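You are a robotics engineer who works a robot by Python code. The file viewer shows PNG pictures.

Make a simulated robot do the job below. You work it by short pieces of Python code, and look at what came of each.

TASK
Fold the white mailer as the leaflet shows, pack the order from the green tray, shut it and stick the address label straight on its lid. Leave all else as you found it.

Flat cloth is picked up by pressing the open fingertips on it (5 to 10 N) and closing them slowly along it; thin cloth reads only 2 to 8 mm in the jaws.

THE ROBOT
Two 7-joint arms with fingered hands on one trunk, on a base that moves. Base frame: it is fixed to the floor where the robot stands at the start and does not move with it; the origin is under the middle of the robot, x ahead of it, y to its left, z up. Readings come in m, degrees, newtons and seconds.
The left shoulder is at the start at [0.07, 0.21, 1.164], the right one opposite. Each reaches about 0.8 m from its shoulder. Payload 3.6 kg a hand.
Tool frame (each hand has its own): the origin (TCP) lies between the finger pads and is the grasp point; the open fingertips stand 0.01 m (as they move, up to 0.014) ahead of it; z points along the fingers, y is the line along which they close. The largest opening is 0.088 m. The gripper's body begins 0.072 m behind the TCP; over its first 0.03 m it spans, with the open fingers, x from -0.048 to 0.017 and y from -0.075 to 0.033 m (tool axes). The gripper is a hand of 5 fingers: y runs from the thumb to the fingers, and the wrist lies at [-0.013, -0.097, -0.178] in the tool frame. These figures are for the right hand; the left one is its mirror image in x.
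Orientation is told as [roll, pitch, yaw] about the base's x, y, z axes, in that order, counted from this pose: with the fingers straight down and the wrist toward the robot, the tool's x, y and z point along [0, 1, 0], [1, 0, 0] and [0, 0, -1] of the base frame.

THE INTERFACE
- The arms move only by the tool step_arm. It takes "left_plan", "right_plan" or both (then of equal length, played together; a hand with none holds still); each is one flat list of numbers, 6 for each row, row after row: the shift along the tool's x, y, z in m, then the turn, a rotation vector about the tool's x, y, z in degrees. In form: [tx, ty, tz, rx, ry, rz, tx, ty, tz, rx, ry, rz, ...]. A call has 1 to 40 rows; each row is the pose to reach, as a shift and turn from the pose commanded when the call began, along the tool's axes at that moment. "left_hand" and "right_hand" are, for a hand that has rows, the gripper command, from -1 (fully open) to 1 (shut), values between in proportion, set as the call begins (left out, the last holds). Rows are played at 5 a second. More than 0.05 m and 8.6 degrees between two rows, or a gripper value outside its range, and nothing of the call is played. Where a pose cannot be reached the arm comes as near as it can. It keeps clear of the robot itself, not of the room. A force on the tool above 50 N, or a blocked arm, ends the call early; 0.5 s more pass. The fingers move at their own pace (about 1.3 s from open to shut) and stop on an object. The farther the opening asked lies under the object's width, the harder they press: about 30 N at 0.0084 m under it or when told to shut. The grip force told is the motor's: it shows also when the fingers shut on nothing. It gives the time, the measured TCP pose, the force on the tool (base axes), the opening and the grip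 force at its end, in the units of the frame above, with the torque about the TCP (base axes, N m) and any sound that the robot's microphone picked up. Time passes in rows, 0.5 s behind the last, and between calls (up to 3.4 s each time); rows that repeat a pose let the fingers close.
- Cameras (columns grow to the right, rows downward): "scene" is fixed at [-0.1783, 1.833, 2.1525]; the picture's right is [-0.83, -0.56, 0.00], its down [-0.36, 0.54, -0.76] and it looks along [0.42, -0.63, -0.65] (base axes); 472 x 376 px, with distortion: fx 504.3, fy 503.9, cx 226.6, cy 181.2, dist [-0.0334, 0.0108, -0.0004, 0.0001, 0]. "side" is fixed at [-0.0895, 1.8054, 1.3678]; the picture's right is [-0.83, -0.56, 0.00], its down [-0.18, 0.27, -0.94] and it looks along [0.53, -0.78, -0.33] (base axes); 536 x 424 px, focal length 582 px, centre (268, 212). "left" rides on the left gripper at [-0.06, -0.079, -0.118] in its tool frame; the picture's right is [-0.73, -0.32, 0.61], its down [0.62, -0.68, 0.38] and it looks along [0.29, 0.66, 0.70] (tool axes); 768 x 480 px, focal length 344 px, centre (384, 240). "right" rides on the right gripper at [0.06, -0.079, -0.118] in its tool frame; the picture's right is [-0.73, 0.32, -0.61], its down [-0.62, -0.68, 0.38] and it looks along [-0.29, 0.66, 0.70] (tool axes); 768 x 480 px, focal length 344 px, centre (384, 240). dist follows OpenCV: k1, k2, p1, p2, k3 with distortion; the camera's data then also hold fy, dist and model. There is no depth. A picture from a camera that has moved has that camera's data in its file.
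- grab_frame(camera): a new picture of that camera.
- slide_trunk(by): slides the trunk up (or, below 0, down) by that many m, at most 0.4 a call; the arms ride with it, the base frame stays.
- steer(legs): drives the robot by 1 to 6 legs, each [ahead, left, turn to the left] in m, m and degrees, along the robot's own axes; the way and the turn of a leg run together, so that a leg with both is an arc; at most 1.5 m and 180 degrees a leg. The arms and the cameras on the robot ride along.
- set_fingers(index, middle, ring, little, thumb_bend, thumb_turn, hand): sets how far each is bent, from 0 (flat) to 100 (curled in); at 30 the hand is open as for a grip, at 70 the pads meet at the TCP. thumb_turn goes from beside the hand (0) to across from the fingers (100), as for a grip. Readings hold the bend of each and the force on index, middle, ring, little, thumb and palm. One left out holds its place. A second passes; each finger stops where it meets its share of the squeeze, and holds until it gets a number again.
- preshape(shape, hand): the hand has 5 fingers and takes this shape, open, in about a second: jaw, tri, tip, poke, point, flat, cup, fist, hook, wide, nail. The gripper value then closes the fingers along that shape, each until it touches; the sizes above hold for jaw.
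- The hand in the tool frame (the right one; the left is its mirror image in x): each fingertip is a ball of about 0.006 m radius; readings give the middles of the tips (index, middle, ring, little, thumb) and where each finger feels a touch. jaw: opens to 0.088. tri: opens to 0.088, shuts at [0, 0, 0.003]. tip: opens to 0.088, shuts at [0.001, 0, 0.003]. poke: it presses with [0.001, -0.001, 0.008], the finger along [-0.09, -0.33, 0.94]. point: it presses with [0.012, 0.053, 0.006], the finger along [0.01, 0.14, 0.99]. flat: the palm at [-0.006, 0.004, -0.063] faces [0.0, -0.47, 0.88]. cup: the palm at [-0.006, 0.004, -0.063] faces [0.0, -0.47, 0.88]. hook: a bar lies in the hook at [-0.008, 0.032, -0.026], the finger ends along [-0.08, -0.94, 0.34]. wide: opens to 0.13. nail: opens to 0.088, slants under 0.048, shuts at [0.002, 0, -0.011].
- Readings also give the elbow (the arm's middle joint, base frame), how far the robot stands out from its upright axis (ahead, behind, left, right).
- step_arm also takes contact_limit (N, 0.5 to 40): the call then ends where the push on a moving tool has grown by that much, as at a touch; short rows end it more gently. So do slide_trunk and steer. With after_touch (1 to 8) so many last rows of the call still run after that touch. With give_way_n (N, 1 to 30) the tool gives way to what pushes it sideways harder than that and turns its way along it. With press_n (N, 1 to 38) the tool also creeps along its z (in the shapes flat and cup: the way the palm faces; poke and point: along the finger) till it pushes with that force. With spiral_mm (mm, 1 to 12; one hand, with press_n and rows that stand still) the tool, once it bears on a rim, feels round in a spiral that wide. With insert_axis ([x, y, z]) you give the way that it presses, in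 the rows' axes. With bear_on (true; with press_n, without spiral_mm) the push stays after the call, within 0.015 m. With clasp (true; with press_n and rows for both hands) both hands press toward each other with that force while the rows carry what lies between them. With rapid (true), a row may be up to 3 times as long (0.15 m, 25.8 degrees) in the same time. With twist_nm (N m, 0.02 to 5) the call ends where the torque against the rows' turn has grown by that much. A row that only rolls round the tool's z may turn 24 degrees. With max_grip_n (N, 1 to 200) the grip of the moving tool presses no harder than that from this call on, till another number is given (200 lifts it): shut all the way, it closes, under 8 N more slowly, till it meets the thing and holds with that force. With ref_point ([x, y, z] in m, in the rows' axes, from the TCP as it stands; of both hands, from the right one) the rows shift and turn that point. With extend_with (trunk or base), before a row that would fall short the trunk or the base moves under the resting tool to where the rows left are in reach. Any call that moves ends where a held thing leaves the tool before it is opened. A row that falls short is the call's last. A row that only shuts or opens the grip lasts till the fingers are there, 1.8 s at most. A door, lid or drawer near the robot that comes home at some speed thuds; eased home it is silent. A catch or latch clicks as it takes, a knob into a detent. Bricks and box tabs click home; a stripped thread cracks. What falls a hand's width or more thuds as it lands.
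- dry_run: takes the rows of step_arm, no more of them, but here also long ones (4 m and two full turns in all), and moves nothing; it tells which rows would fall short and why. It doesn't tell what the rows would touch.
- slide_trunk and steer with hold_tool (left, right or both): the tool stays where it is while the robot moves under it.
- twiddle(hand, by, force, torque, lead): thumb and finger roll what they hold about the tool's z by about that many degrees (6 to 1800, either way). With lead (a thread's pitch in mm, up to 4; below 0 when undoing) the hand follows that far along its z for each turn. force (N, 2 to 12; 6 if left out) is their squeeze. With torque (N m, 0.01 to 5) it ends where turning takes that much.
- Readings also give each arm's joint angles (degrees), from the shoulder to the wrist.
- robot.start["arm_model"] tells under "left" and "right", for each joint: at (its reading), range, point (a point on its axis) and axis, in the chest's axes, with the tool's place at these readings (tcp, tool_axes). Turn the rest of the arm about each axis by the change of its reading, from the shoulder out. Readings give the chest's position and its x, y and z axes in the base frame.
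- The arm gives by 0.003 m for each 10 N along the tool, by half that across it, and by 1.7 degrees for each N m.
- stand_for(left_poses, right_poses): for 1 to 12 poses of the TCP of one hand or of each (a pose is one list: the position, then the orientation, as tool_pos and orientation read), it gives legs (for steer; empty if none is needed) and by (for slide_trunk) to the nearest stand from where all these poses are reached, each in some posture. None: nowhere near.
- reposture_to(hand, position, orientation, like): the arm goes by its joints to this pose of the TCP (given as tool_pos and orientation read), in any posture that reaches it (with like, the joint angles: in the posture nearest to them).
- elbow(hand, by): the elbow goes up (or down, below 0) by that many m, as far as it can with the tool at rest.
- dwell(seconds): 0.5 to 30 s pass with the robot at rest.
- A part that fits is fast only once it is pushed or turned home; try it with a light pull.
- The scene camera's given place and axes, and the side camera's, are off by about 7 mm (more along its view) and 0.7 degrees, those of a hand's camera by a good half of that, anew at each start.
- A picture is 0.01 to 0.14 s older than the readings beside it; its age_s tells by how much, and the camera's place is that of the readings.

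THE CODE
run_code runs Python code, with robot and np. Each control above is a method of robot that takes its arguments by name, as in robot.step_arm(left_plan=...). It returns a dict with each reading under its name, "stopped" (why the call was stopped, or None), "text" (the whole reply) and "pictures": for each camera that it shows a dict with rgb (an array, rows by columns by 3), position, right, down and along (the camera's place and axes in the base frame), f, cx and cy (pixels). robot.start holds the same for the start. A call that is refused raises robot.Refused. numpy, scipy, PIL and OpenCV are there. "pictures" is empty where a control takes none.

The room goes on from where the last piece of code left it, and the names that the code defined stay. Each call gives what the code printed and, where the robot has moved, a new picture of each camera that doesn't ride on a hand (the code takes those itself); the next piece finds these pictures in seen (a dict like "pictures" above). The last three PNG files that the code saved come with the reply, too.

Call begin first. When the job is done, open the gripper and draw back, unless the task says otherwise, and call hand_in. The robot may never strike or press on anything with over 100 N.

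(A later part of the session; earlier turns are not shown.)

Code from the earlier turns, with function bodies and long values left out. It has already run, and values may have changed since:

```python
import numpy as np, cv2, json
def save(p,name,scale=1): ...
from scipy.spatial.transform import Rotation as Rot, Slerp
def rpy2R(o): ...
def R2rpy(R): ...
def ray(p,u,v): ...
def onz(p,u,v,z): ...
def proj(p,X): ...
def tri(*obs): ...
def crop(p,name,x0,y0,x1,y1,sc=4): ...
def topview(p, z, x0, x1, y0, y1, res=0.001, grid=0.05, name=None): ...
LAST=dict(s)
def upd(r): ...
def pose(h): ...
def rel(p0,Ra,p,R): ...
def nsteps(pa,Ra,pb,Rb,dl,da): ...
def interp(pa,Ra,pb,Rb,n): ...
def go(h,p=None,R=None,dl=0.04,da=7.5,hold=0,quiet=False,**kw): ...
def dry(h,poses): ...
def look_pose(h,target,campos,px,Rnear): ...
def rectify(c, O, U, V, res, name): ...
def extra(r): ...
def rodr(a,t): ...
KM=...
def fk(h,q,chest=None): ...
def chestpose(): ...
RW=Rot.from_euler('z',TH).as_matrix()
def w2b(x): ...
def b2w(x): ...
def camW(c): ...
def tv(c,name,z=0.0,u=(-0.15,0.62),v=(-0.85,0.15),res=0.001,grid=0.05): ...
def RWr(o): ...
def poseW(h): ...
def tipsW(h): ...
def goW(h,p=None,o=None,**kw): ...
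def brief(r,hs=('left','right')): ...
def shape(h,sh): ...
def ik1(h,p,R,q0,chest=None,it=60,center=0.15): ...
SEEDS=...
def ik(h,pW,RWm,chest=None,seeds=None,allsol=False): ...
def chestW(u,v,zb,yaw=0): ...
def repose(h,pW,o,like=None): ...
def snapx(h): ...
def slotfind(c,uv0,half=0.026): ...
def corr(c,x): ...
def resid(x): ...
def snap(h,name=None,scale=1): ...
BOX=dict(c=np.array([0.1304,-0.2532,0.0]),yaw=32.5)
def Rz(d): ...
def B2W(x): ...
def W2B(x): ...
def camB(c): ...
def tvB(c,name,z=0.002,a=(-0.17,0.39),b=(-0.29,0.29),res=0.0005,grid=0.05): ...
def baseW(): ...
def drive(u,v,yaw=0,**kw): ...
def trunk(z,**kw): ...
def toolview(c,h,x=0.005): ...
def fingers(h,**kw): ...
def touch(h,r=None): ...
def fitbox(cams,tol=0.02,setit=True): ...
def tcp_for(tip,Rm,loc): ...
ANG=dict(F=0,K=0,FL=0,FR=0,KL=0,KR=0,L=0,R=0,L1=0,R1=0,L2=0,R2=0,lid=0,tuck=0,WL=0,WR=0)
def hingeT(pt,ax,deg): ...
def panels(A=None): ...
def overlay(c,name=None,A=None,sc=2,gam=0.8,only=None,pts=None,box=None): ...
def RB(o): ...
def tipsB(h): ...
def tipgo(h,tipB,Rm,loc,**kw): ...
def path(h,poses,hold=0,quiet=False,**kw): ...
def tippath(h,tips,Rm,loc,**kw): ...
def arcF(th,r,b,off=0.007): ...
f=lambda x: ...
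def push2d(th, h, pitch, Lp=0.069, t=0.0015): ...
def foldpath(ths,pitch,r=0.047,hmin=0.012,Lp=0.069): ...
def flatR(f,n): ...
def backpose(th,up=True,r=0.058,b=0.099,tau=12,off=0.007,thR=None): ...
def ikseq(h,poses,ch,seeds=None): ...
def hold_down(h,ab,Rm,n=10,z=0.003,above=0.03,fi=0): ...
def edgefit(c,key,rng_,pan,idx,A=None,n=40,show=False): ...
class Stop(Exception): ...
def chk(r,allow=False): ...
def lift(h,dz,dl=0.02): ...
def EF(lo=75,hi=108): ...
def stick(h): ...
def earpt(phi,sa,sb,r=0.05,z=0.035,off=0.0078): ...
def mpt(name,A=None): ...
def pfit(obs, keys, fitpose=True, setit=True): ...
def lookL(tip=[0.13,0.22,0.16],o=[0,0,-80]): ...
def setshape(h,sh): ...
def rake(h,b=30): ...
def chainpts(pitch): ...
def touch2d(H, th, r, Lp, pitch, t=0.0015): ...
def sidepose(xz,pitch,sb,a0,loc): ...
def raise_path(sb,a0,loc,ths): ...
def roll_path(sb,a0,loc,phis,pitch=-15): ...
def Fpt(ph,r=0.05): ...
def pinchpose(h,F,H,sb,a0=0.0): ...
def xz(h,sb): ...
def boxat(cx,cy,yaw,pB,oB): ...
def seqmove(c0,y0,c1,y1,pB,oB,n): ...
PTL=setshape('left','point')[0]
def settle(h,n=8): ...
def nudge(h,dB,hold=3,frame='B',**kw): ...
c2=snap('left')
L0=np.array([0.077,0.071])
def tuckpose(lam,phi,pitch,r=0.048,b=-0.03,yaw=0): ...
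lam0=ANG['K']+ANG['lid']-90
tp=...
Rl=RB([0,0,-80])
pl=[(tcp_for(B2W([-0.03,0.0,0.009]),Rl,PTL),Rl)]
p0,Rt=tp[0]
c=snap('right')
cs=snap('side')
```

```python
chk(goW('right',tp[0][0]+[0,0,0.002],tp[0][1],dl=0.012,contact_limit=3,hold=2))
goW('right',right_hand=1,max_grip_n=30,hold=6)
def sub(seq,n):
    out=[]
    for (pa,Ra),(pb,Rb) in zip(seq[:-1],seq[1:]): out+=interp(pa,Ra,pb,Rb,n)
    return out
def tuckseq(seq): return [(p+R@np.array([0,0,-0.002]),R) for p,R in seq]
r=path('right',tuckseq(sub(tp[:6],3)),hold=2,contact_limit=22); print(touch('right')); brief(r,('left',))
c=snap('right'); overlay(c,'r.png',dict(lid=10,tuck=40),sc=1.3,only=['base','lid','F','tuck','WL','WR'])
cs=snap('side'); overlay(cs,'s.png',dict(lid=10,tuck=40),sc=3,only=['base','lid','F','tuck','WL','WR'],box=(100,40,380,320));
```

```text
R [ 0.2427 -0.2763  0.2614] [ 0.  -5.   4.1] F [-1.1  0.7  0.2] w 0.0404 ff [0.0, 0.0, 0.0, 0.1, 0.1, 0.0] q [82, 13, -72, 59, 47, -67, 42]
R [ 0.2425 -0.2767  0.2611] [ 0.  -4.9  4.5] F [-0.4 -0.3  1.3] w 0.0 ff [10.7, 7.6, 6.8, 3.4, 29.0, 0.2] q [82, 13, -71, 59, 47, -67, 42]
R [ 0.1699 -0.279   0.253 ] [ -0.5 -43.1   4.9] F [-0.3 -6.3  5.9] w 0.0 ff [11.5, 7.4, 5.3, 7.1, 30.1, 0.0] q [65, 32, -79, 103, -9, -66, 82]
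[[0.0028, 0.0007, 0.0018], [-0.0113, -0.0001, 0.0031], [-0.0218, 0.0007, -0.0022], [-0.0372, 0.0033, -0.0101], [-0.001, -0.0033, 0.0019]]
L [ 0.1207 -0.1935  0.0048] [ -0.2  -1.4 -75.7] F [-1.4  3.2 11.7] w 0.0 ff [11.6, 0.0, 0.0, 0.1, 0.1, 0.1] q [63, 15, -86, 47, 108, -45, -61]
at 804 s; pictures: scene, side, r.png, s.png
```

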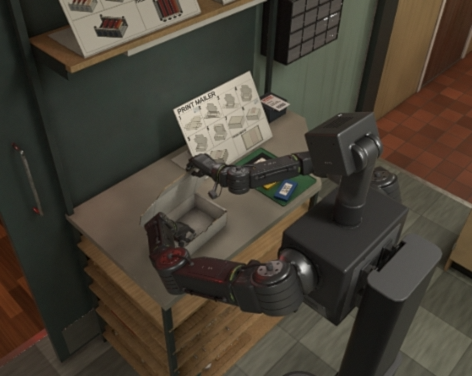

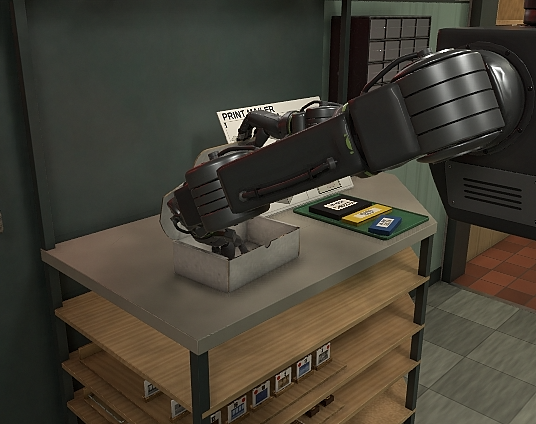

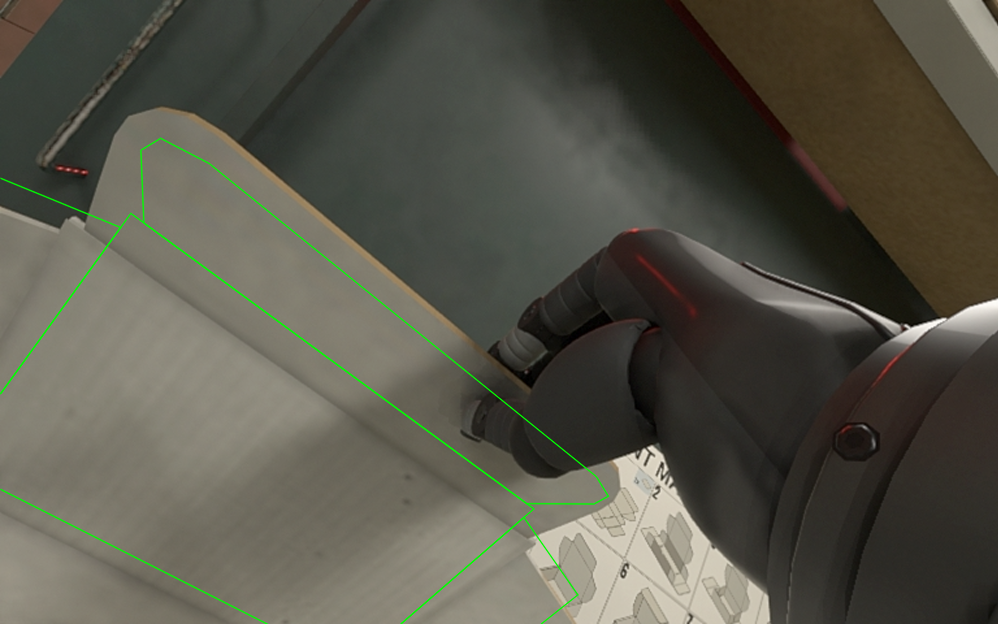

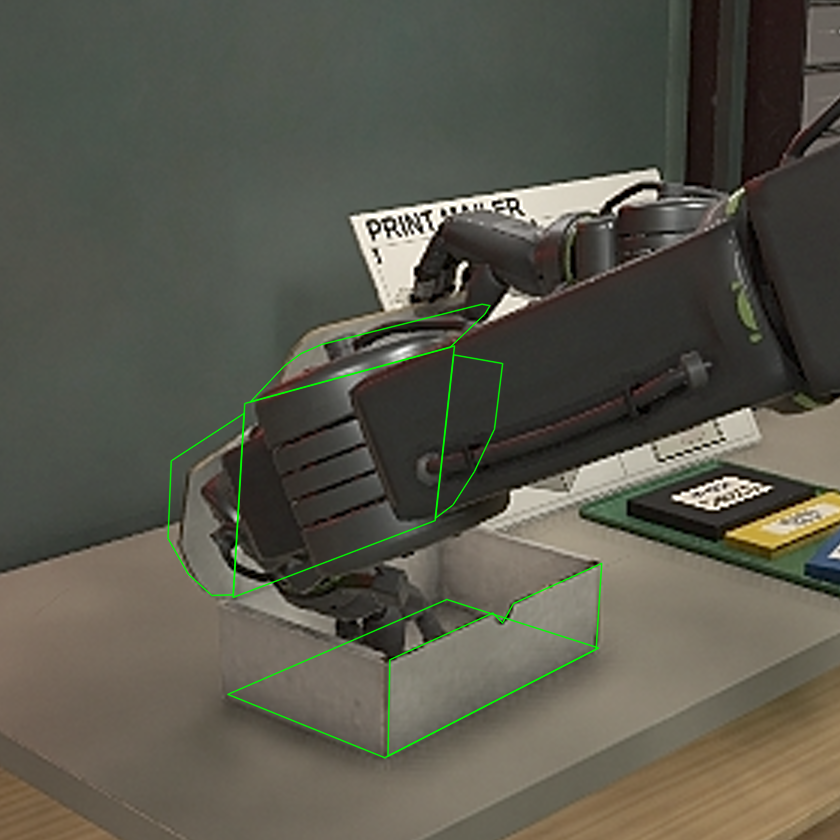

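```python
ANG.update(lid=17,tuck=15)
pfit([(c,('lid',2),(72,218),1.3),(c,('lid',1),(531,540),1.3),(c,('tuck',4),(197,115),1.3),(c,('tuck',6),(122,122),1.3),(cs,('WL',4),((186+300),(468+120)),3)],['lid','tuck'],fitpose=False)
print(W2B(poseW('right')[0]),[np.round(W2B(p),3) for p,R in tuckseq(tp[5:8])])
r=nudge('right',[0,-0.003,0],hold=3)
```

```text
pose [ 0.1514 -0.25  ] 4.3 {'lid': 19.2, 'tuck': 14.0} px [ 7.2  8.8 21.8  9.9  2.1]
[ 0.0163 -0.0304  0.253 ] [array([ 0.019, -0.03 ,  0.247]), array([ 0.018, -0.03 ,  0.242]), array([ 0.017, -0.03 ,  0.238])]
R [ 0.1681 -0.2808  0.2533] [ -0.8 -43.    5.1] F [-1.5 -2.6  5. ] w 0.0 ff [10.9, 7.6, 5.3, 8.4, 30.8, 0.1] q [65, 32, -79, 104, -9, -66, 82]
at 806 s; pictures: scene, side
```

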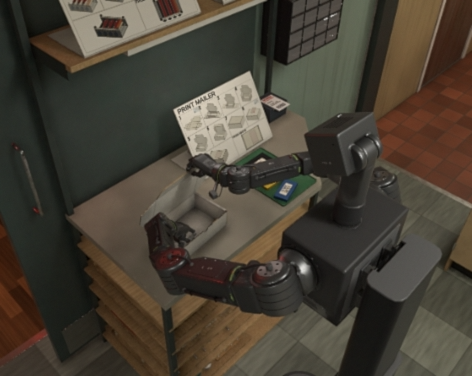

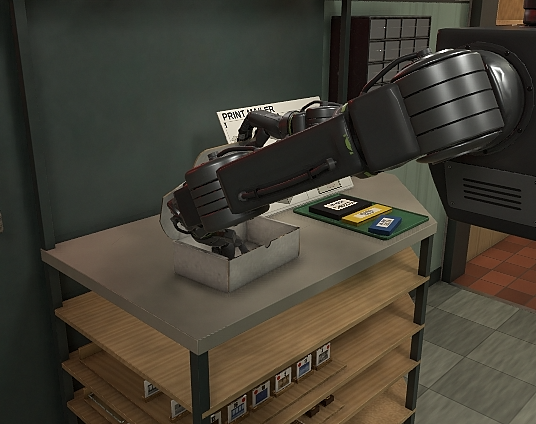

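```python
def tk(f): return tuckpose(np.interp(f,[25,112],[10,0]),f,-np.interp(f,[25,112],[40,88]),b=-0.032)
r=path('right',tuckseq([tk(f) for f in range(36,81,4)]),hold=2,contact_limit=22); print(W2B(poseW('right')[0]),W2B(tk(80)[0]),touch('right')); brief(r,('left',))
c=snap('right'); overlay(c,'r.png',dict(lid=5,tuck=75),sc=1.3,only=['base','lid','F','tuck','WL','WR'])
cs=snap('side'); overlay(cs,'s.png',dict(lid=5,tuck=75),sc=3,only=['base','lid','F','tuck','WL','WR'],box=(100,40,380,320));
```

```text
R [ 0.1723 -0.2785  0.22  ] [  1.  -71.4   3. ] F [-1.9 -3.4  9.5] w 0.0 ff [13.4, 15.3, 2.6, 4.0, 26.0, 0.0] q [53, 27, -84, 89, -59, -66, 112]
[ 0.0187 -0.03    0.22  ] [ 0.0201 -0.032   0.22  ] [[0.0046, 0.0007, 0.0029], [-0.0123, 0.0022, 0.0068], [-0.0227, 0.0003, 0.0], [-0.0367, -0.0017, -0.0099], [0.0005, -0.0035, 0.0012]]
L [ 0.1202 -0.1926  0.0049] [ -0.1  -1.4 -75.4] F [ 1.   1.7 10.7] w 0.081 ff [11.0, 0.1, 0.0, 0.1, 0.0, 0.1] q [63, 15, -86, 46, 108, -45, -62]
at 809 s; pictures: scene, side, r.png, s.png
```

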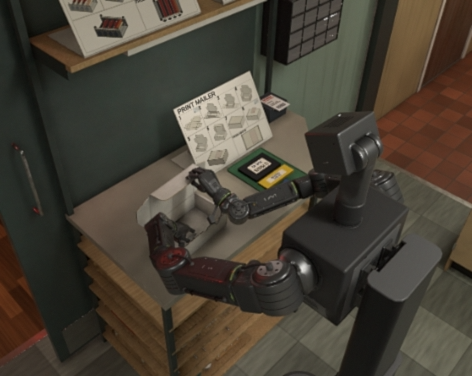

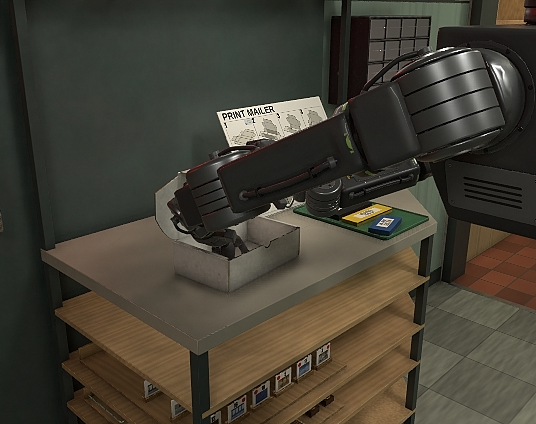

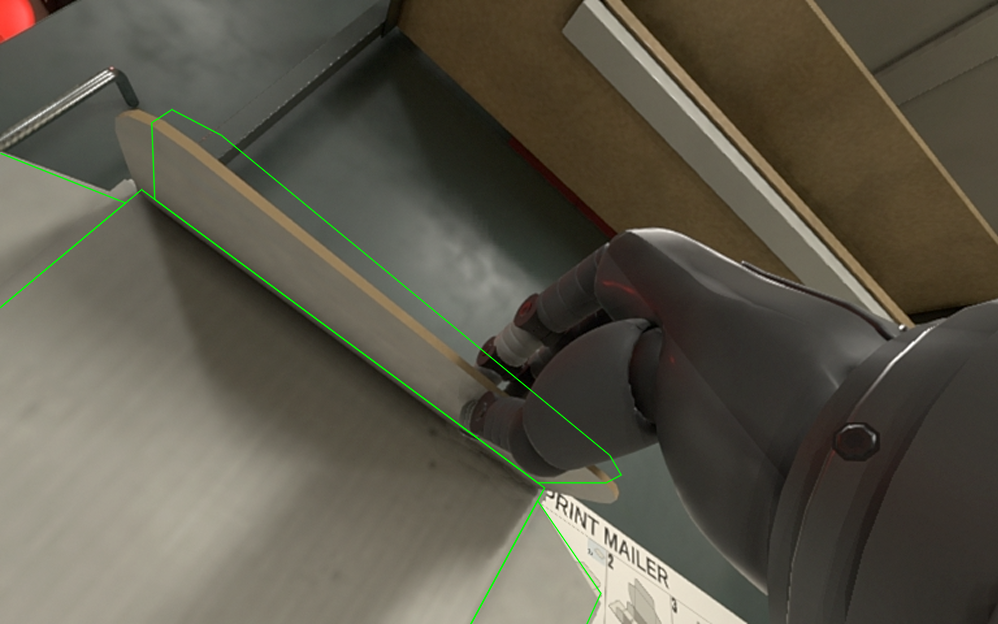

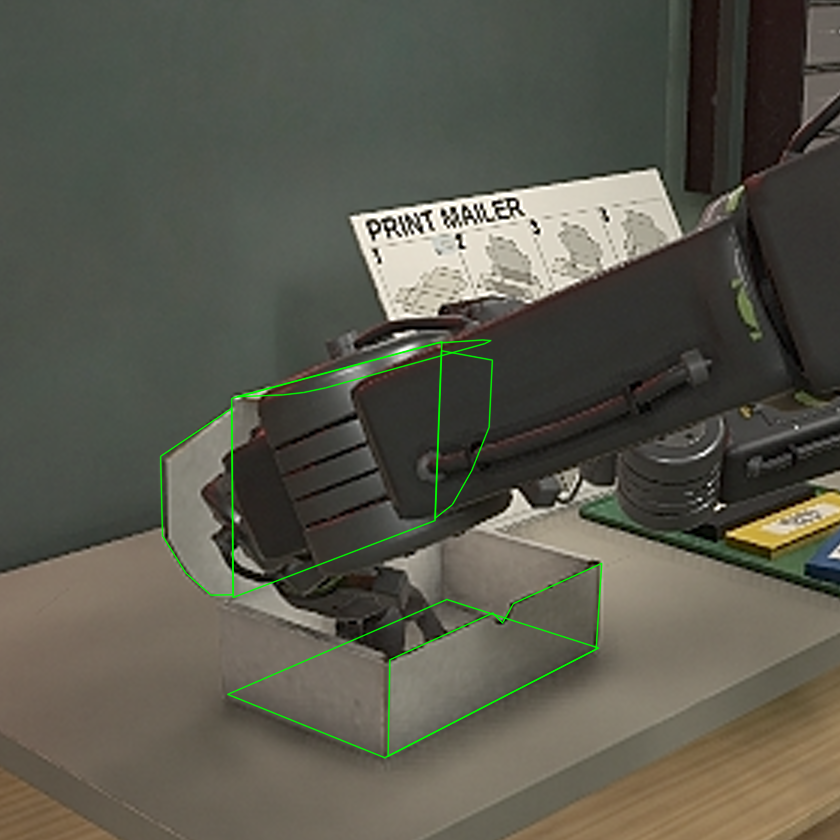

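```python
print('elbow',b2w(LAST['right_elbow']))
def tk(f): return tuckpose(np.interp(f,[25,112],[10,0]),f,-np.interp(f,[80,112],[72,80]),b=-0.031)
r=path('right',tuckseq([tk(f) for f in range(84,113,4)]),hold=2,contact_limit=15,max_grip_n=18); print(W2B(poseW('right')[0]),W2B(tk(112)[0]),touch('right')); print('elbow',b2w(LAST['right_elbow']))
c=snap('right'); overlay(c,'r.png',dict(lid=2,tuck=112),sc=1.3,only=['base','lid','F','tuck','WL','WR'])
```

```text
elbow [-0.1737 -0.5495  0.2581]
R [ 0.1844 -0.2789  0.2012] [ -0.4 -80.4   4.3] F [-2.  -2.  13.9] w 0.0008 ff [11.0, 17.3, 3.1, 1.1, 18.8, 0.1] q [50, 22, -84, 75, -74, -68, 125]
[ 0.0308 -0.0313  0.2012] [ 0.0325 -0.031   0.197 ] [[0.0057, 0.004, 0.0048], [-0.0108, 0.006, 0.0097], [-0.025, 0.0032, 0.0043], [-0.0364, -0.0046, -0.0097], [0.002, -0.008, -0.0095]]
elbow [-0.1736 -0.5227  0.2392]
at 812 s; pictures: scene, side, r.png
```

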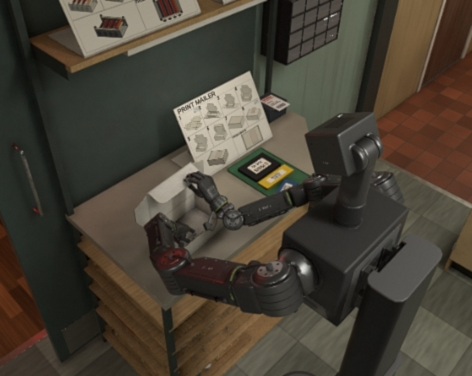

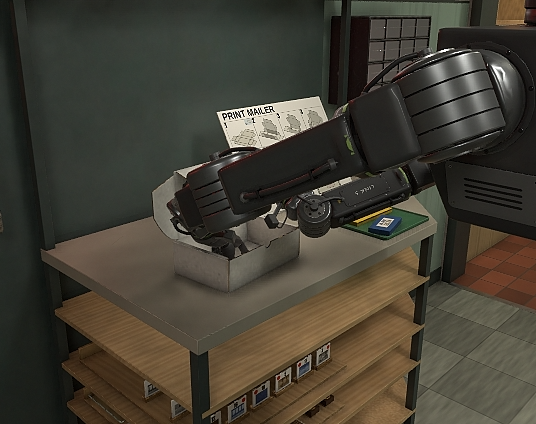

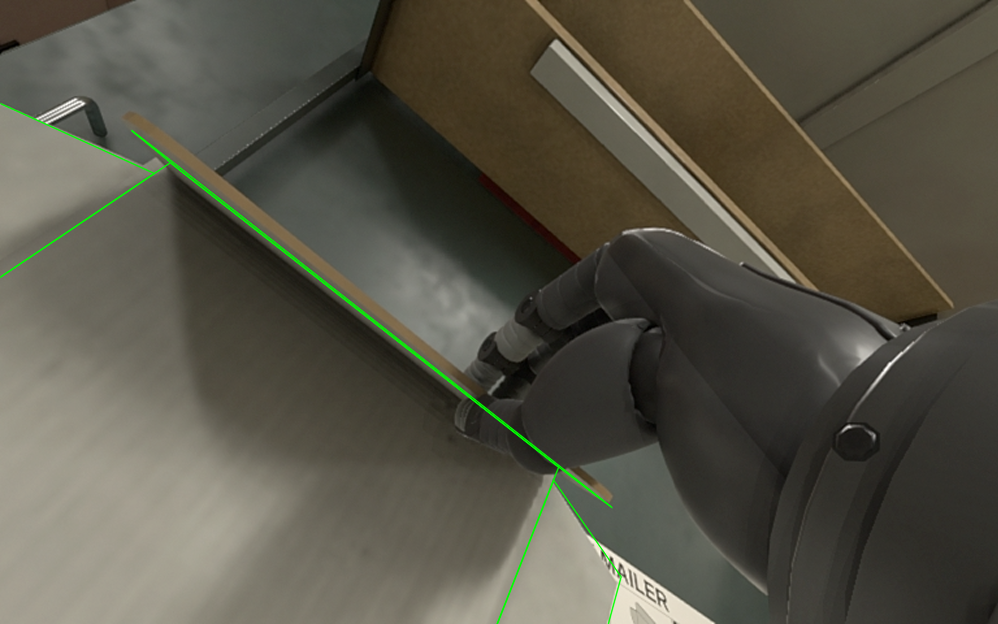

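```python
cs=snap('side'); crop(cs,'s.png',120,100,440,360,3)
cl=snap('left','l.png'); cr=snap('right','r.png')
brief(LAST); print(tipsB('right'))
```

```text
L [ 0.1201 -0.1924  0.0046] [ -0.3  -1.7 -75.5] F [ 1.4  1.7 12.7] w 0.081 ff [11.8, 0.0, 0.0, 0.0, 0.0, 0.1] q [63, 14, -86, 46, 109, -45, -62]
R [ 0.1844 -0.2789  0.2012] [ -0.4 -80.4   4.3] F [-2.  -2.  13.9] w 0.0008 ff [11.0, 17.3, 3.1, 1.1, 18.8, 0.1] q [50, 22, -84, 75, -74, -68, 125]
[[ 0.0352 -0.0257  0.2064]
 [ 0.0372 -0.04    0.2082]
 [ 0.0319 -0.0538  0.2068]
 [ 0.0196 -0.0675  0.203 ]
 [ 0.0324 -0.0307  0.1952]]
at 812 s; pictures: s.png, l.png, r.png
```

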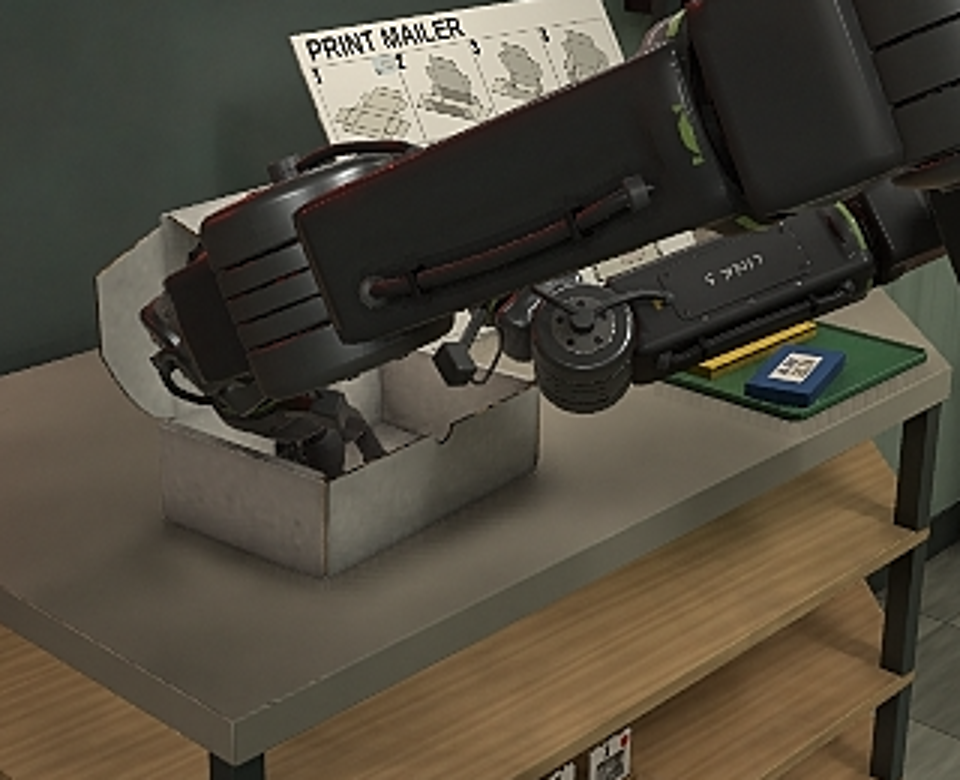

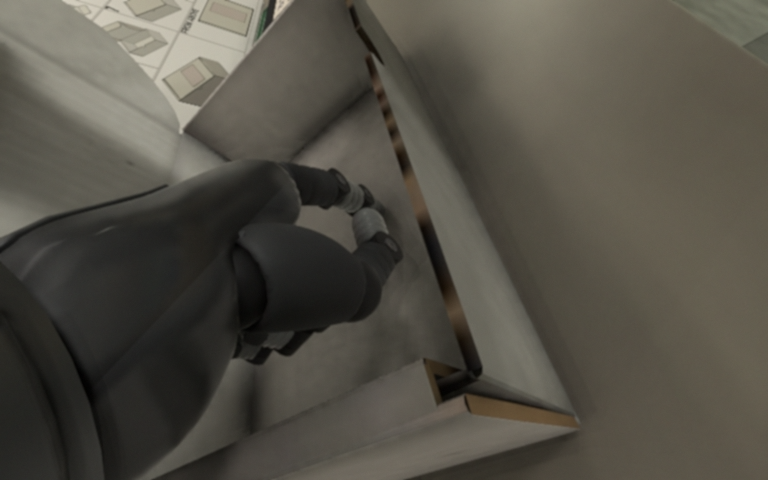

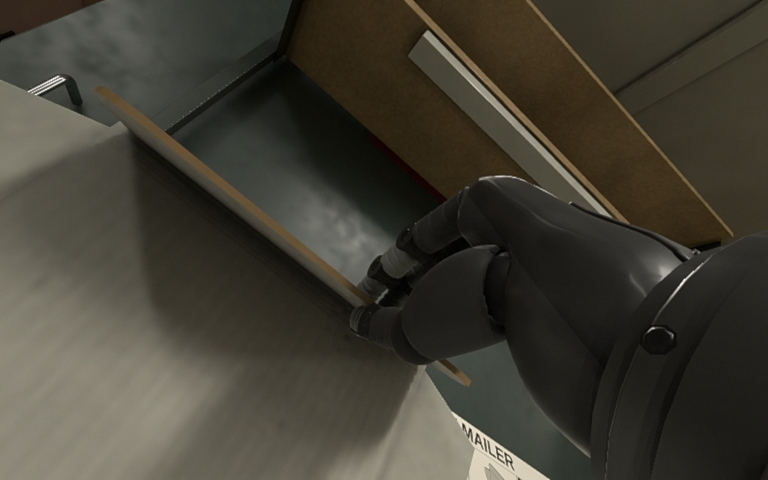

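```python
ANG.update(lid=2,tuck=108)
r=nudge('right',[0,0,0.004],hold=2)
r=goW('right',hold=7,right_hand=-1)
r=nudge('right',[-0.03,0,0.003],hold=0,dl=0.015)
r=nudge('right',[-0.04,-0.03,0.0],hold=2,dl=0.02)
cs=snap('side'); crop(cs,'s.png',120,100,440,360,3)
cr=snap('right','r.png')
```

```text
R [ 0.1841 -0.2778  0.2027] [  0.2 -80.    3.8] F [-0.6 -1.9 10.7] w 0.0008 ff [10.2, 13.3, 2.0, 1.1, 17.4, 0.1] q [50, 22, -84, 76, -74, -68, 124]
R [ 0.1839 -0.2779  0.206 ] [ -1.2 -80.7   5.2] F [0.7 0.5 0.7] w 0.08 ff [0.0, 0.0, 0.1, 0.1, 0.0, 0.0] q [51, 22, -84, 76, -74, -68, 124]
R [ 0.1563 -0.2799  0.2012] [  1.5 -78.9   2.5] F [-0.3  0.2  0. ] w 0.08 ff [0.0, 0.1, 0.0, 0.1, 0.1, 0.0] q [46, 26, -80, 85, -75, -68, 119]
R [ 0.118  -0.3116  0.2008] [  1.6 -79.    2.4] F [ 0.6  1.3 -0.1] w 0.08 ff [0.0, 0.0, 0.1, 0.1, 0.1, 0.0] q [40, 33, -77, 96, -77, -68, 117]
at 825 s; pictures: scene, side, s.png, r.png
```

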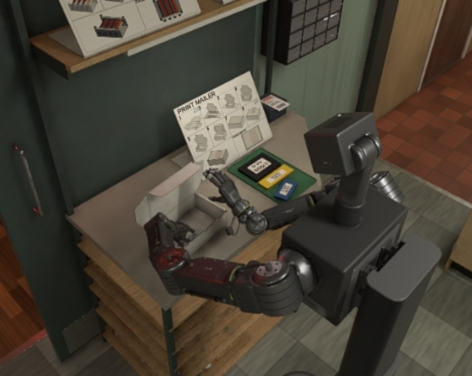

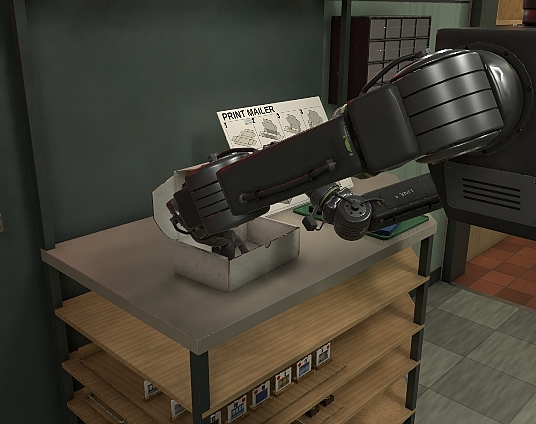

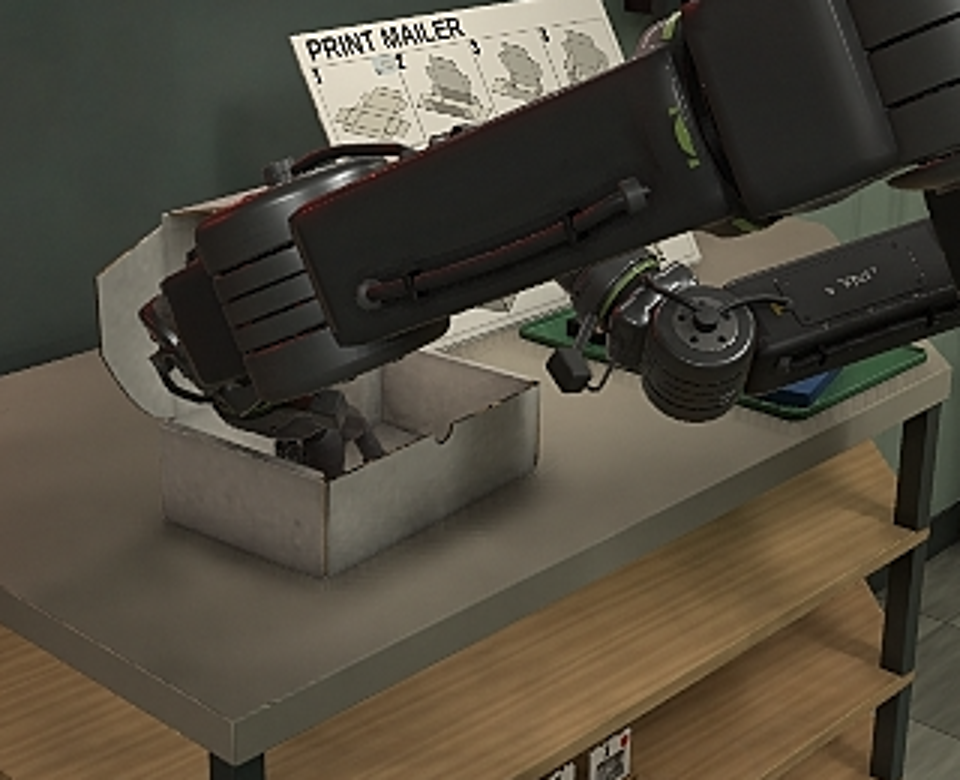

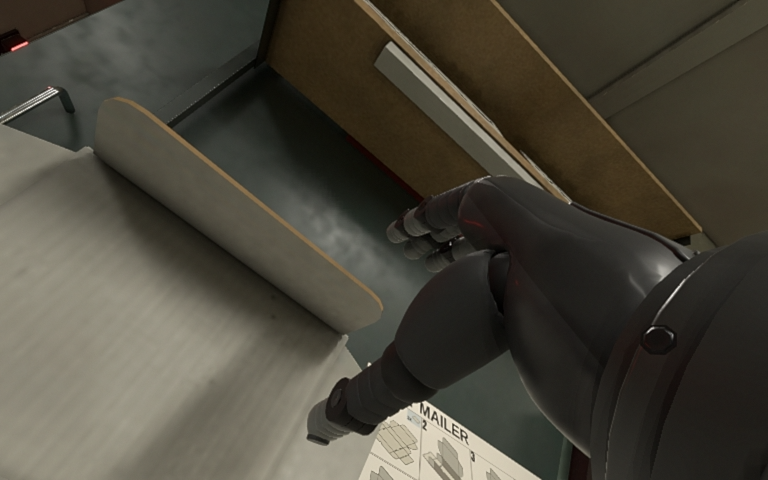

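```python
ANG.update(lid=0,tuck=72)
overlay(cr,'o.png',only=['lid','tuck','WL','WR'],sc=2)
print(panels()['tuck'][1])
```

```text
[[ 0.0811 -0.1     0.2149]
 [ 0.0387 -0.1     0.23  ]
 [ 0.0265 -0.094   0.2344]
 [ 0.0208 -0.08    0.2364]
 [ 0.0208  0.08    0.2364]
 [ 0.0265  0.094   0.2344]
 [ 0.0387  0.1     0.23  ]
 [ 0.0811  0.1     0.2149]]
at 825 s; pictures: o.png
```

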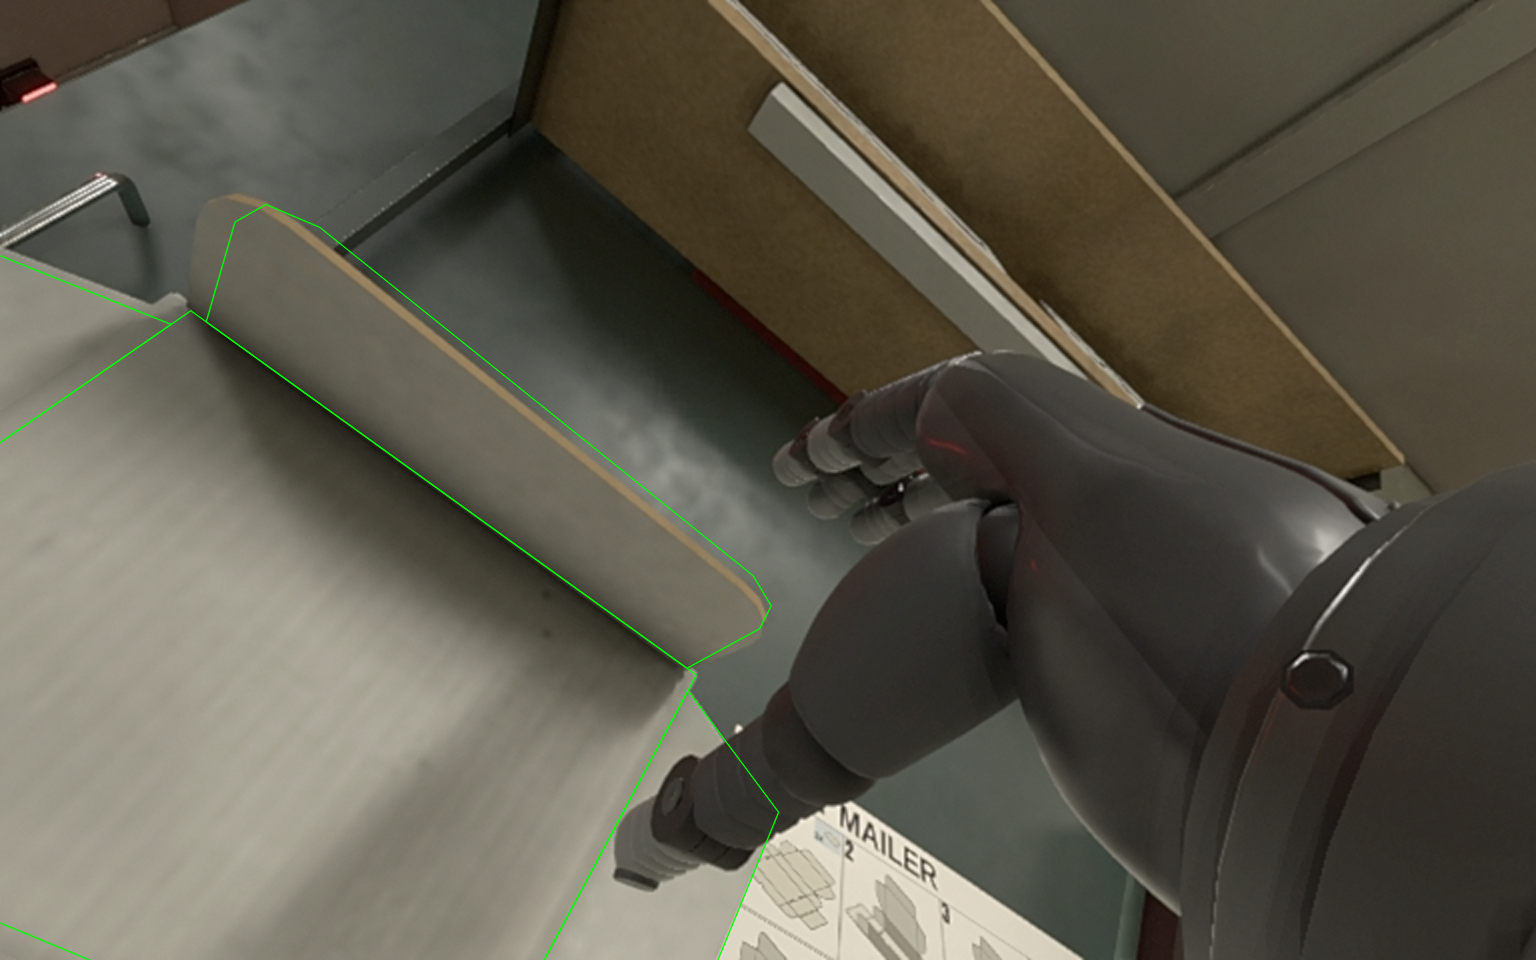

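```python
ANG.update(lid=0,tuck=77)
print(SEEDS)
def HS(h,psi,dl=0,roll=0):
    # handshake pose: tool z horizontal at yaw psi (B frame), tilted down by dl; index on top
    ps,d=np.radians(psi),np.radians(dl)
    z=np.array([np.cos(ps)*np.cos(d),np.sin(ps)*np.cos(d),-np.sin(d)])
    y=np.array([np.sin(ps),-np.cos(ps),0])*(1 if h=='right' else -1)
    x=np.cross(y,z)
    return Rz(BOX['yaw'])@np.c_[x,y,z]@Rot.from_euler('z',roll,degrees=True).as_matrix()
def wingpt(sg,th,r,z,a0=0.079):
    t=np.radians(th); return np.array([a0-r*np.sin(t),sg*(0.105+r*np.cos(t)),z])
ch=(np.array(LAST['chest position']),None)
print({k:LAST[k] for k in LAST if 'chest' in k}, baseW())
for (u,v,zb) in [(-0.475,-0.223,1.274),(-0.475,-0.223,1.2),(-0.475,-0.15,1.2)]:
  for dl in (0,20,40):
    seq=[(B2W(wingpt(-1,th,0.048,0.155)),HS('right',ps,dl)) for th,ps in [(0,80),(25,65),(50,50),(75,35),(105,15)]]
    print(u,v,zb,dl,ikseq('right',seq,chestW(u,v,zb)))
```

```text
[[0, 100, 20, 110, 90, -55, 50], [30, 40, 0, 90, 0, 0, 0], [20, 60, 20, 90, 60, -30, 30], [40, 30, -20, 90, -60, 30, -60], [0, 80, 40, 90, -90, 50, -130], [20, 40, 20, 80, 100, 40, -100], [20, 40, 20, 80, -100, -40, 100]]
{'chest position': [-0.0103, 1.0226, 1.2755], 'chest axes': [[0.9851, -0.1717, -0.0014], [0.1717, 0.9851, -0.0001], [0.0014, -0.0002, 1.0]]} (np.float64(-0.4746040386413424), np.float64(-0.22290048565520718), 0.1999999999999993)
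-0.475 -0.223 1.274 0 (-2.1, [])
-0.475 -0.223 1.274 20 (13.7, [[53, 18, -22, 31, 104, -50, -10], [19, -9, -13, 86, -52, -46, 125]])
-0.475 -0.223 1.274 40 (8.2, [[51, 20, -22, 47, 72, -50, 11], [30, -2, -24, 85, -33, -73, 112]])
-0.475 -0.223 1.2 0 (14.6, [[52, 19, -19, 34, 120, -53, -6], [36, 19, -52, 89, 133, 66, -9]])
-0.475 -0.223 1.2 20 (19.5, [[53, 24, -25, 49, 97, -49, 10], [26, -3, -21, 94, -41, -61, 120]])
-0.475 -0.223 1.2 40 (0.6, [[62, 32, -48, 56, -92, 45, -154], [94, 24, -112, 91, -147, 80, -8]])
-0.475 -0.15 1.2 0 (-1.1, [])
-0.475 -0.15 1.2 20 (22.6, [[58, 26, -21, 34, 102, -58, -2], [24, 5, -15, 99, -31, -58, 115]])
-0.475 -0.15 1.2 40 (1.6, [[63, 34, -41, 47, -86, 52, -168], [84, 38, -98, 96, -156, 79, -20]])
at 825 s; pictures: none, as the robot has not moved
```

```python
print(KM['right']['rg'].tolist())
SE2=SEEDS+[[45,45,-60,105,55,-50,10],[40,33,-77,96,-77,-68,117]]
for (u,v,zb) in [(-0.40,-0.223,1.25),(-0.40,-0.223,1.18),(-0.40,-0.30,1.25),(-0.40,-0.30,1.18),(-0.40,-0.15,1.18)]:
  for dl in (10,25):
    seq=[(B2W(wingpt(-1,th,0.048,0.155)),HS('right',ps,dl)) for th,ps in [(0,80),(25,65),(50,50),(75,35),(105,15)]]
    seq2=[(B2W([0.06,b,0.15]),HS('right',85,dl)) for b in (-0.16,-0.1,-0.05)]
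    print(u,v,zb,dl,ikseq('right',seq,chestW(u,v,zb),SE2),ikseq('right',seq2,chestW(u,v,zb),SE2))
  print('  holder',ikseq('left',[poseW('left')],chestW(u,v,zb),[LAST['left_joint angles']]))
```

```text
[[-66.0, 170.0], [-23.0, 147.0], [-147.0, 147.0], [2.0, 144.0], [-164.0, 164.0], [-81.0, 81.0], [-172.0, 172.0]]
-0.4 -0.223 1.25 10 (19.0, [[54, 46, -73, 68, -2, 27, 150], [6, -4, -20, 104, -58, -47, 136]]) (36.6, [[34, 35, -29, 66, 125, -44, -1], [34, 30, -38, 76, 114, -29, 10]])
-0.4 -0.223 1.25 25 (18.3, [[35, 34, -26, 75, 91, -42, 22], [10, -4, -21, 107, -45, -63, 115]]) (42.9, [[40, 43, -41, 74, 112, -38, 11], [46, 38, -56, 83, 94, -24, 34]])
  holder (44.0, [[65, 29, -93, 79, 95, -37, -37], [65, 29, -93, 79, 95, -37, -37]])
-0.4 -0.223 1.18 10 (20.4, [[72, 53, -91, 77, 15, 22, 147], [13, 1, -25, 112, -48, -61, 128]]) (40.2, [[38, 42, -32, 76, 122, -41, 12], [42, 37, -45, 86, 108, -25, 28]])
-0.4 -0.223 1.18 25 (7.5, [[38, 34, -20, 82, 82, -50, 34], [17, -5, -21, 114, -41, -73, 107]]) (41.9, [[46, 48, -43, 82, 107, -39, 24], [54, 42, -58, 90, 87, -27, 50]])
  holder (40.2, [[74, 33, -94, 87, 96, -41, -30], [74, 33, -94, 87, 96, -41, -30]])
-0.4 -0.3 1.25 10 (14.1, [[55, 41, -76, 73, 5, 16, 144], [10, -9, -29, 96, -68, -54, 144]]) (46.4, [[34, 31, -35, 72, 118, -35, 6], [38, 24, -47, 76, 106, -20, 19]])
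-0.4 -0.3 1.25 25 (13.1, [[43, 36, -47, 79, 87, -27, 38], [14, -10, -30, 99, -54, -68, 123]]) (49.8, [[42, 37, -46, 80, 97, -31, 26], [48, 30, -59, 82, 72, -22, 55]])
  holder (40.9, [[63, 39, -90, 81, 102, -40, -49], [63, 39, -90, 81, 102, -40, -49]])
-0.4 -0.3 1.18 10 (15.7, [[70, 46, -88, 82, 21, 11, 139], [16, -7, -33, 104, -58, -64, 133]]) (49.6, [[40, 37, -39, 82, 111, -31, 23], [49, 31, -57, 86, 92, -16, 47]])
-0.4 -0.3 1.18 25 (6.7, [[38, 25, -22, 86, 67, -50, 44], [19, -14, -28, 105, -51, -74, 112]]) (46.7, [[48, 41, -47, 87, 91, -34, 40], [54, 32, -58, 89, 66, -29, 68]])
  holder (37.1, [[72, 43, -91, 89, 102, -44, -41], [72, 43, -91, 89, 102, -44, -41]])
-0.4 -0.15 1.18 10 (21.0, [[36, 38, -17, 69, 112, -50, 13], [8, -2, -9, 117, -37, -50, 113]]) (29.6, [[39, 45, -28, 66, 128, -51, 5], [37, 41, -35, 82, 117, -35, 18]])
-0.4 -0.15 1.18 25 (6.4, [[40, 41, -21, 74, 96, -52, 22], [17, 9, -17, 118, -27, -75, 109]]) (33.9, [[46, 51, -39, 73, 119, -47, 11], [50, 49, -51, 87, 104, -32, 32]])
  holder (41.6, [[75, 22, -96, 82, 91, -39, -21], [75, 22, -96, 82, 91, -39, -21]])
at 825 s; pictures: none, as the robot has not moved
```

```python
r=goW('right',[0.06,-0.45,0.22],poseW('right')[1])
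r=nudge('left',[0,0,0.015],hold=1,dl=0.008)
r=drive(-0.40,-0.223,0,hold_tool='left'); brief(r)
r=trunk(1.25,hold_tool='both'); brief(r)
print(tipsB('left'))
```

```text
R [ 0.0613 -0.4544  0.2205] [  1.9 -79.    2.2] F [ 1.1 -0.2  0.3] w 0.08 ff [0.0, 0.1, 0.1, 0.1, 0.1, 0.1] q [34, 60, -76, 112, -80, -69, 129]
L [ 0.1206 -0.1932  0.0147] [ -0.1  -0.3 -75.8] F [-0.1 -0.8  0.7] w 0.0 ff [0.1, 0.1, 0.1, 0.0, 0.0, 0.0] q [64, 16, -86, 49, 106, -46, -58]
base [-0.399 -0.219  0.1  ] []
L [ 0.1233 -0.1933  0.0148] [ -0.3  -0.4 -75.9] F [ 0.6 -0.5  0.8] w 0.0 ff [0.1, 0.0, 0.0, 0.0, 0.0, 0.0] q [65, 28, -95, 78, 93, -36, -36]
R [ 0.139  -0.4536  0.2183] [  2.  -78.9   2.2] F [ 0.4 -0.6  0.5] w 0.08 ff [0.0, 0.1, 0.1, 0.0, 0.0, 0.0] q [34, 60, -76, 112, -80, -69, 129]
chest z 1.2522 []
L [ 0.1219 -0.1932  0.0149] [ -0.3  -0.4 -75.9] F [ 0.2  0.4 -0.5] w 0.0 ff [0.0, 0.0, 0.0, 0.1, 0.1, 0.0] q [68, 30, -95, 82, 93, -38, -33]
R [ 0.1381 -0.4537  0.2187] [  1.9 -79.    2.2] F [ 0.9 -1.   0.2] w 0.08 ff [0.0, 0.0, 0.0, 0.0, 0.0, 0.0] q [35, 62, -74, 116, -77, -68, 126]
[[-0.027   0.0054  0.0159]
 [-0.0178  0.0662  0.0632]
 [-0.0065  0.07    0.0674]
 [ 0.0041  0.0728  0.0716]
 [-0.0352  0.0308  0.0361]]
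at 834 s; pictures: scene, side
```

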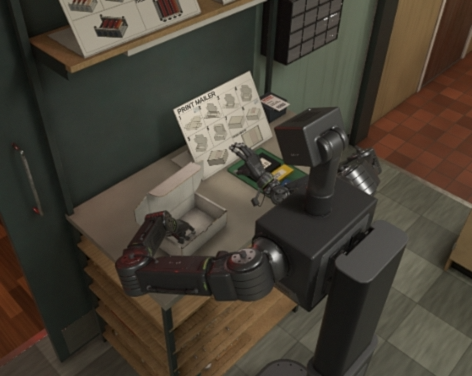

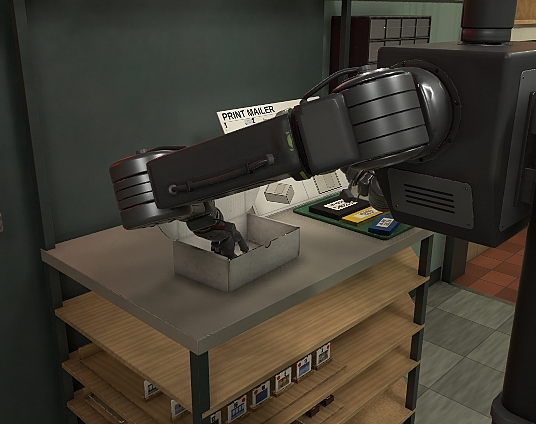

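```python
Rl=poseW('left')[1]; loc=np.array(LAST['left_fingertips'][0])
r=tipgo('left',[-0.025,0.005,0.001],Rl,loc,dl=0.003,contact_limit=2,quiet=True)
r=goW('left',hold=6,press_n=12,bear_on=True); print('holder',tipsB('left')[0])
r=goW('right',[0.06,-0.50,0.32],poseW('right')[1])
print(ik('right',[0.08,-0.52,0.30],HS('right',60,25),seeds=SE2,allsol=True))
```

```text
L [ 0.1239 -0.1935  0.0056] [ -0.2  -1.6 -75.9] F [-0.7  2.8 10.8] w 0.0805 ff [11.3, 0.0, 0.0, 0.0, 0.0, 0.0] q [66, 29, -94, 79, 94, -37, -36]
holder [-0.0254  0.004   0.0067]
R [ 0.0607 -0.4995  0.3203] [  2.  -78.9   2.1] F [0.3 0.1 0.7] w 0.08 ff [0.1, 0.0, 0.0, 0.0, 0.0, 0.0] q [34, 87, -70, 140, -69, -70, 126]
[(np.float64(17.1), [-17, 62, 26, 127, 74, -41, 72], array([-0.34, -0.71,  0.27])), (np.float64(17.1), [-14, 59, 25, 127, 73, -44, 71], array([-0.34, -0.7 ,  0.25])), (np.float64(17.1), [-16, 61, 26, 127, 74, -42, 72], array([-0.34, -0.71,  0.26])), (np.float64(17.1), [-21, 66, 28, 127, -106, 36, -106], array([-0.35, -0.72,  0.29])), (np.float64(17.1), [-18, 63, 27, 127, -106, 39, -107], array([-0.34, -0.71,  0.27])), (np.float64(17.1), [-14, 59, 25, 127, 73, -44, 71], array([-0.34, -0.7 ,  0.25])), (np.float64(17.1), [51, 100, -63, 127, 57, -8, 107], array([-0.34, -0.74,  0.43])), (np.float64(17.1), [35, 102, -49, 127, 37, -5, 129], array([-0.34, -0.74,  0.45]))]
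at 842 s; pictures: scene, side
```

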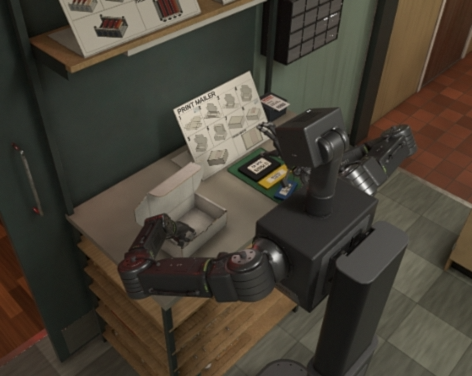

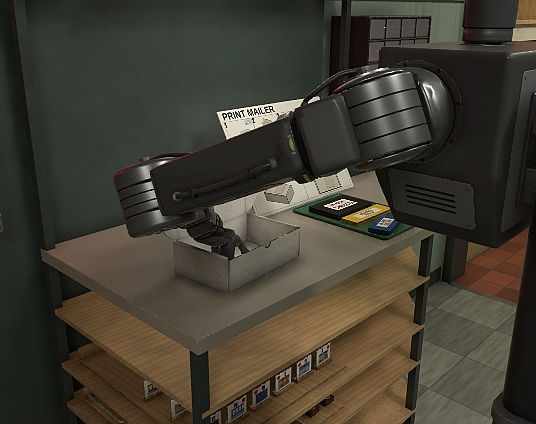

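```python
r=repose('right',[0.10,-0.52,0.30],HS('right',60,25),like=[-5,55,20,120,74,-44,68])
r=goW('right',B2W([0.06,-0.23,0.17]),HS('right',80,25),hold=1)
cr=snap('right'); overlay(cr,'o.png',only=['lid','tuck','WL','WR','K','R','F'],sc=2)
```

```text
R [ 0.1014 -0.5213  0.3002] [ 65.1  -0.2 -25.9] F [ 0.  -0.8 -0.2] w 0.08 ff [0.0, 0.0, 0.0, 0.1, 0.0, 0.1] q [-21, 73, 24, 124, 74, -30, 78]
R [ 0.2268 -0.4727  0.1725] [65.   0.2 -5.5] F [0.1 0.1 0.1] w 0.08 ff [0.0, 0.1, 0.1, 0.0, 0.1, 0.0] q [32, 43, -22, 75, 103, -47, 14]
at 850 s; pictures: scene, side, o.png
```

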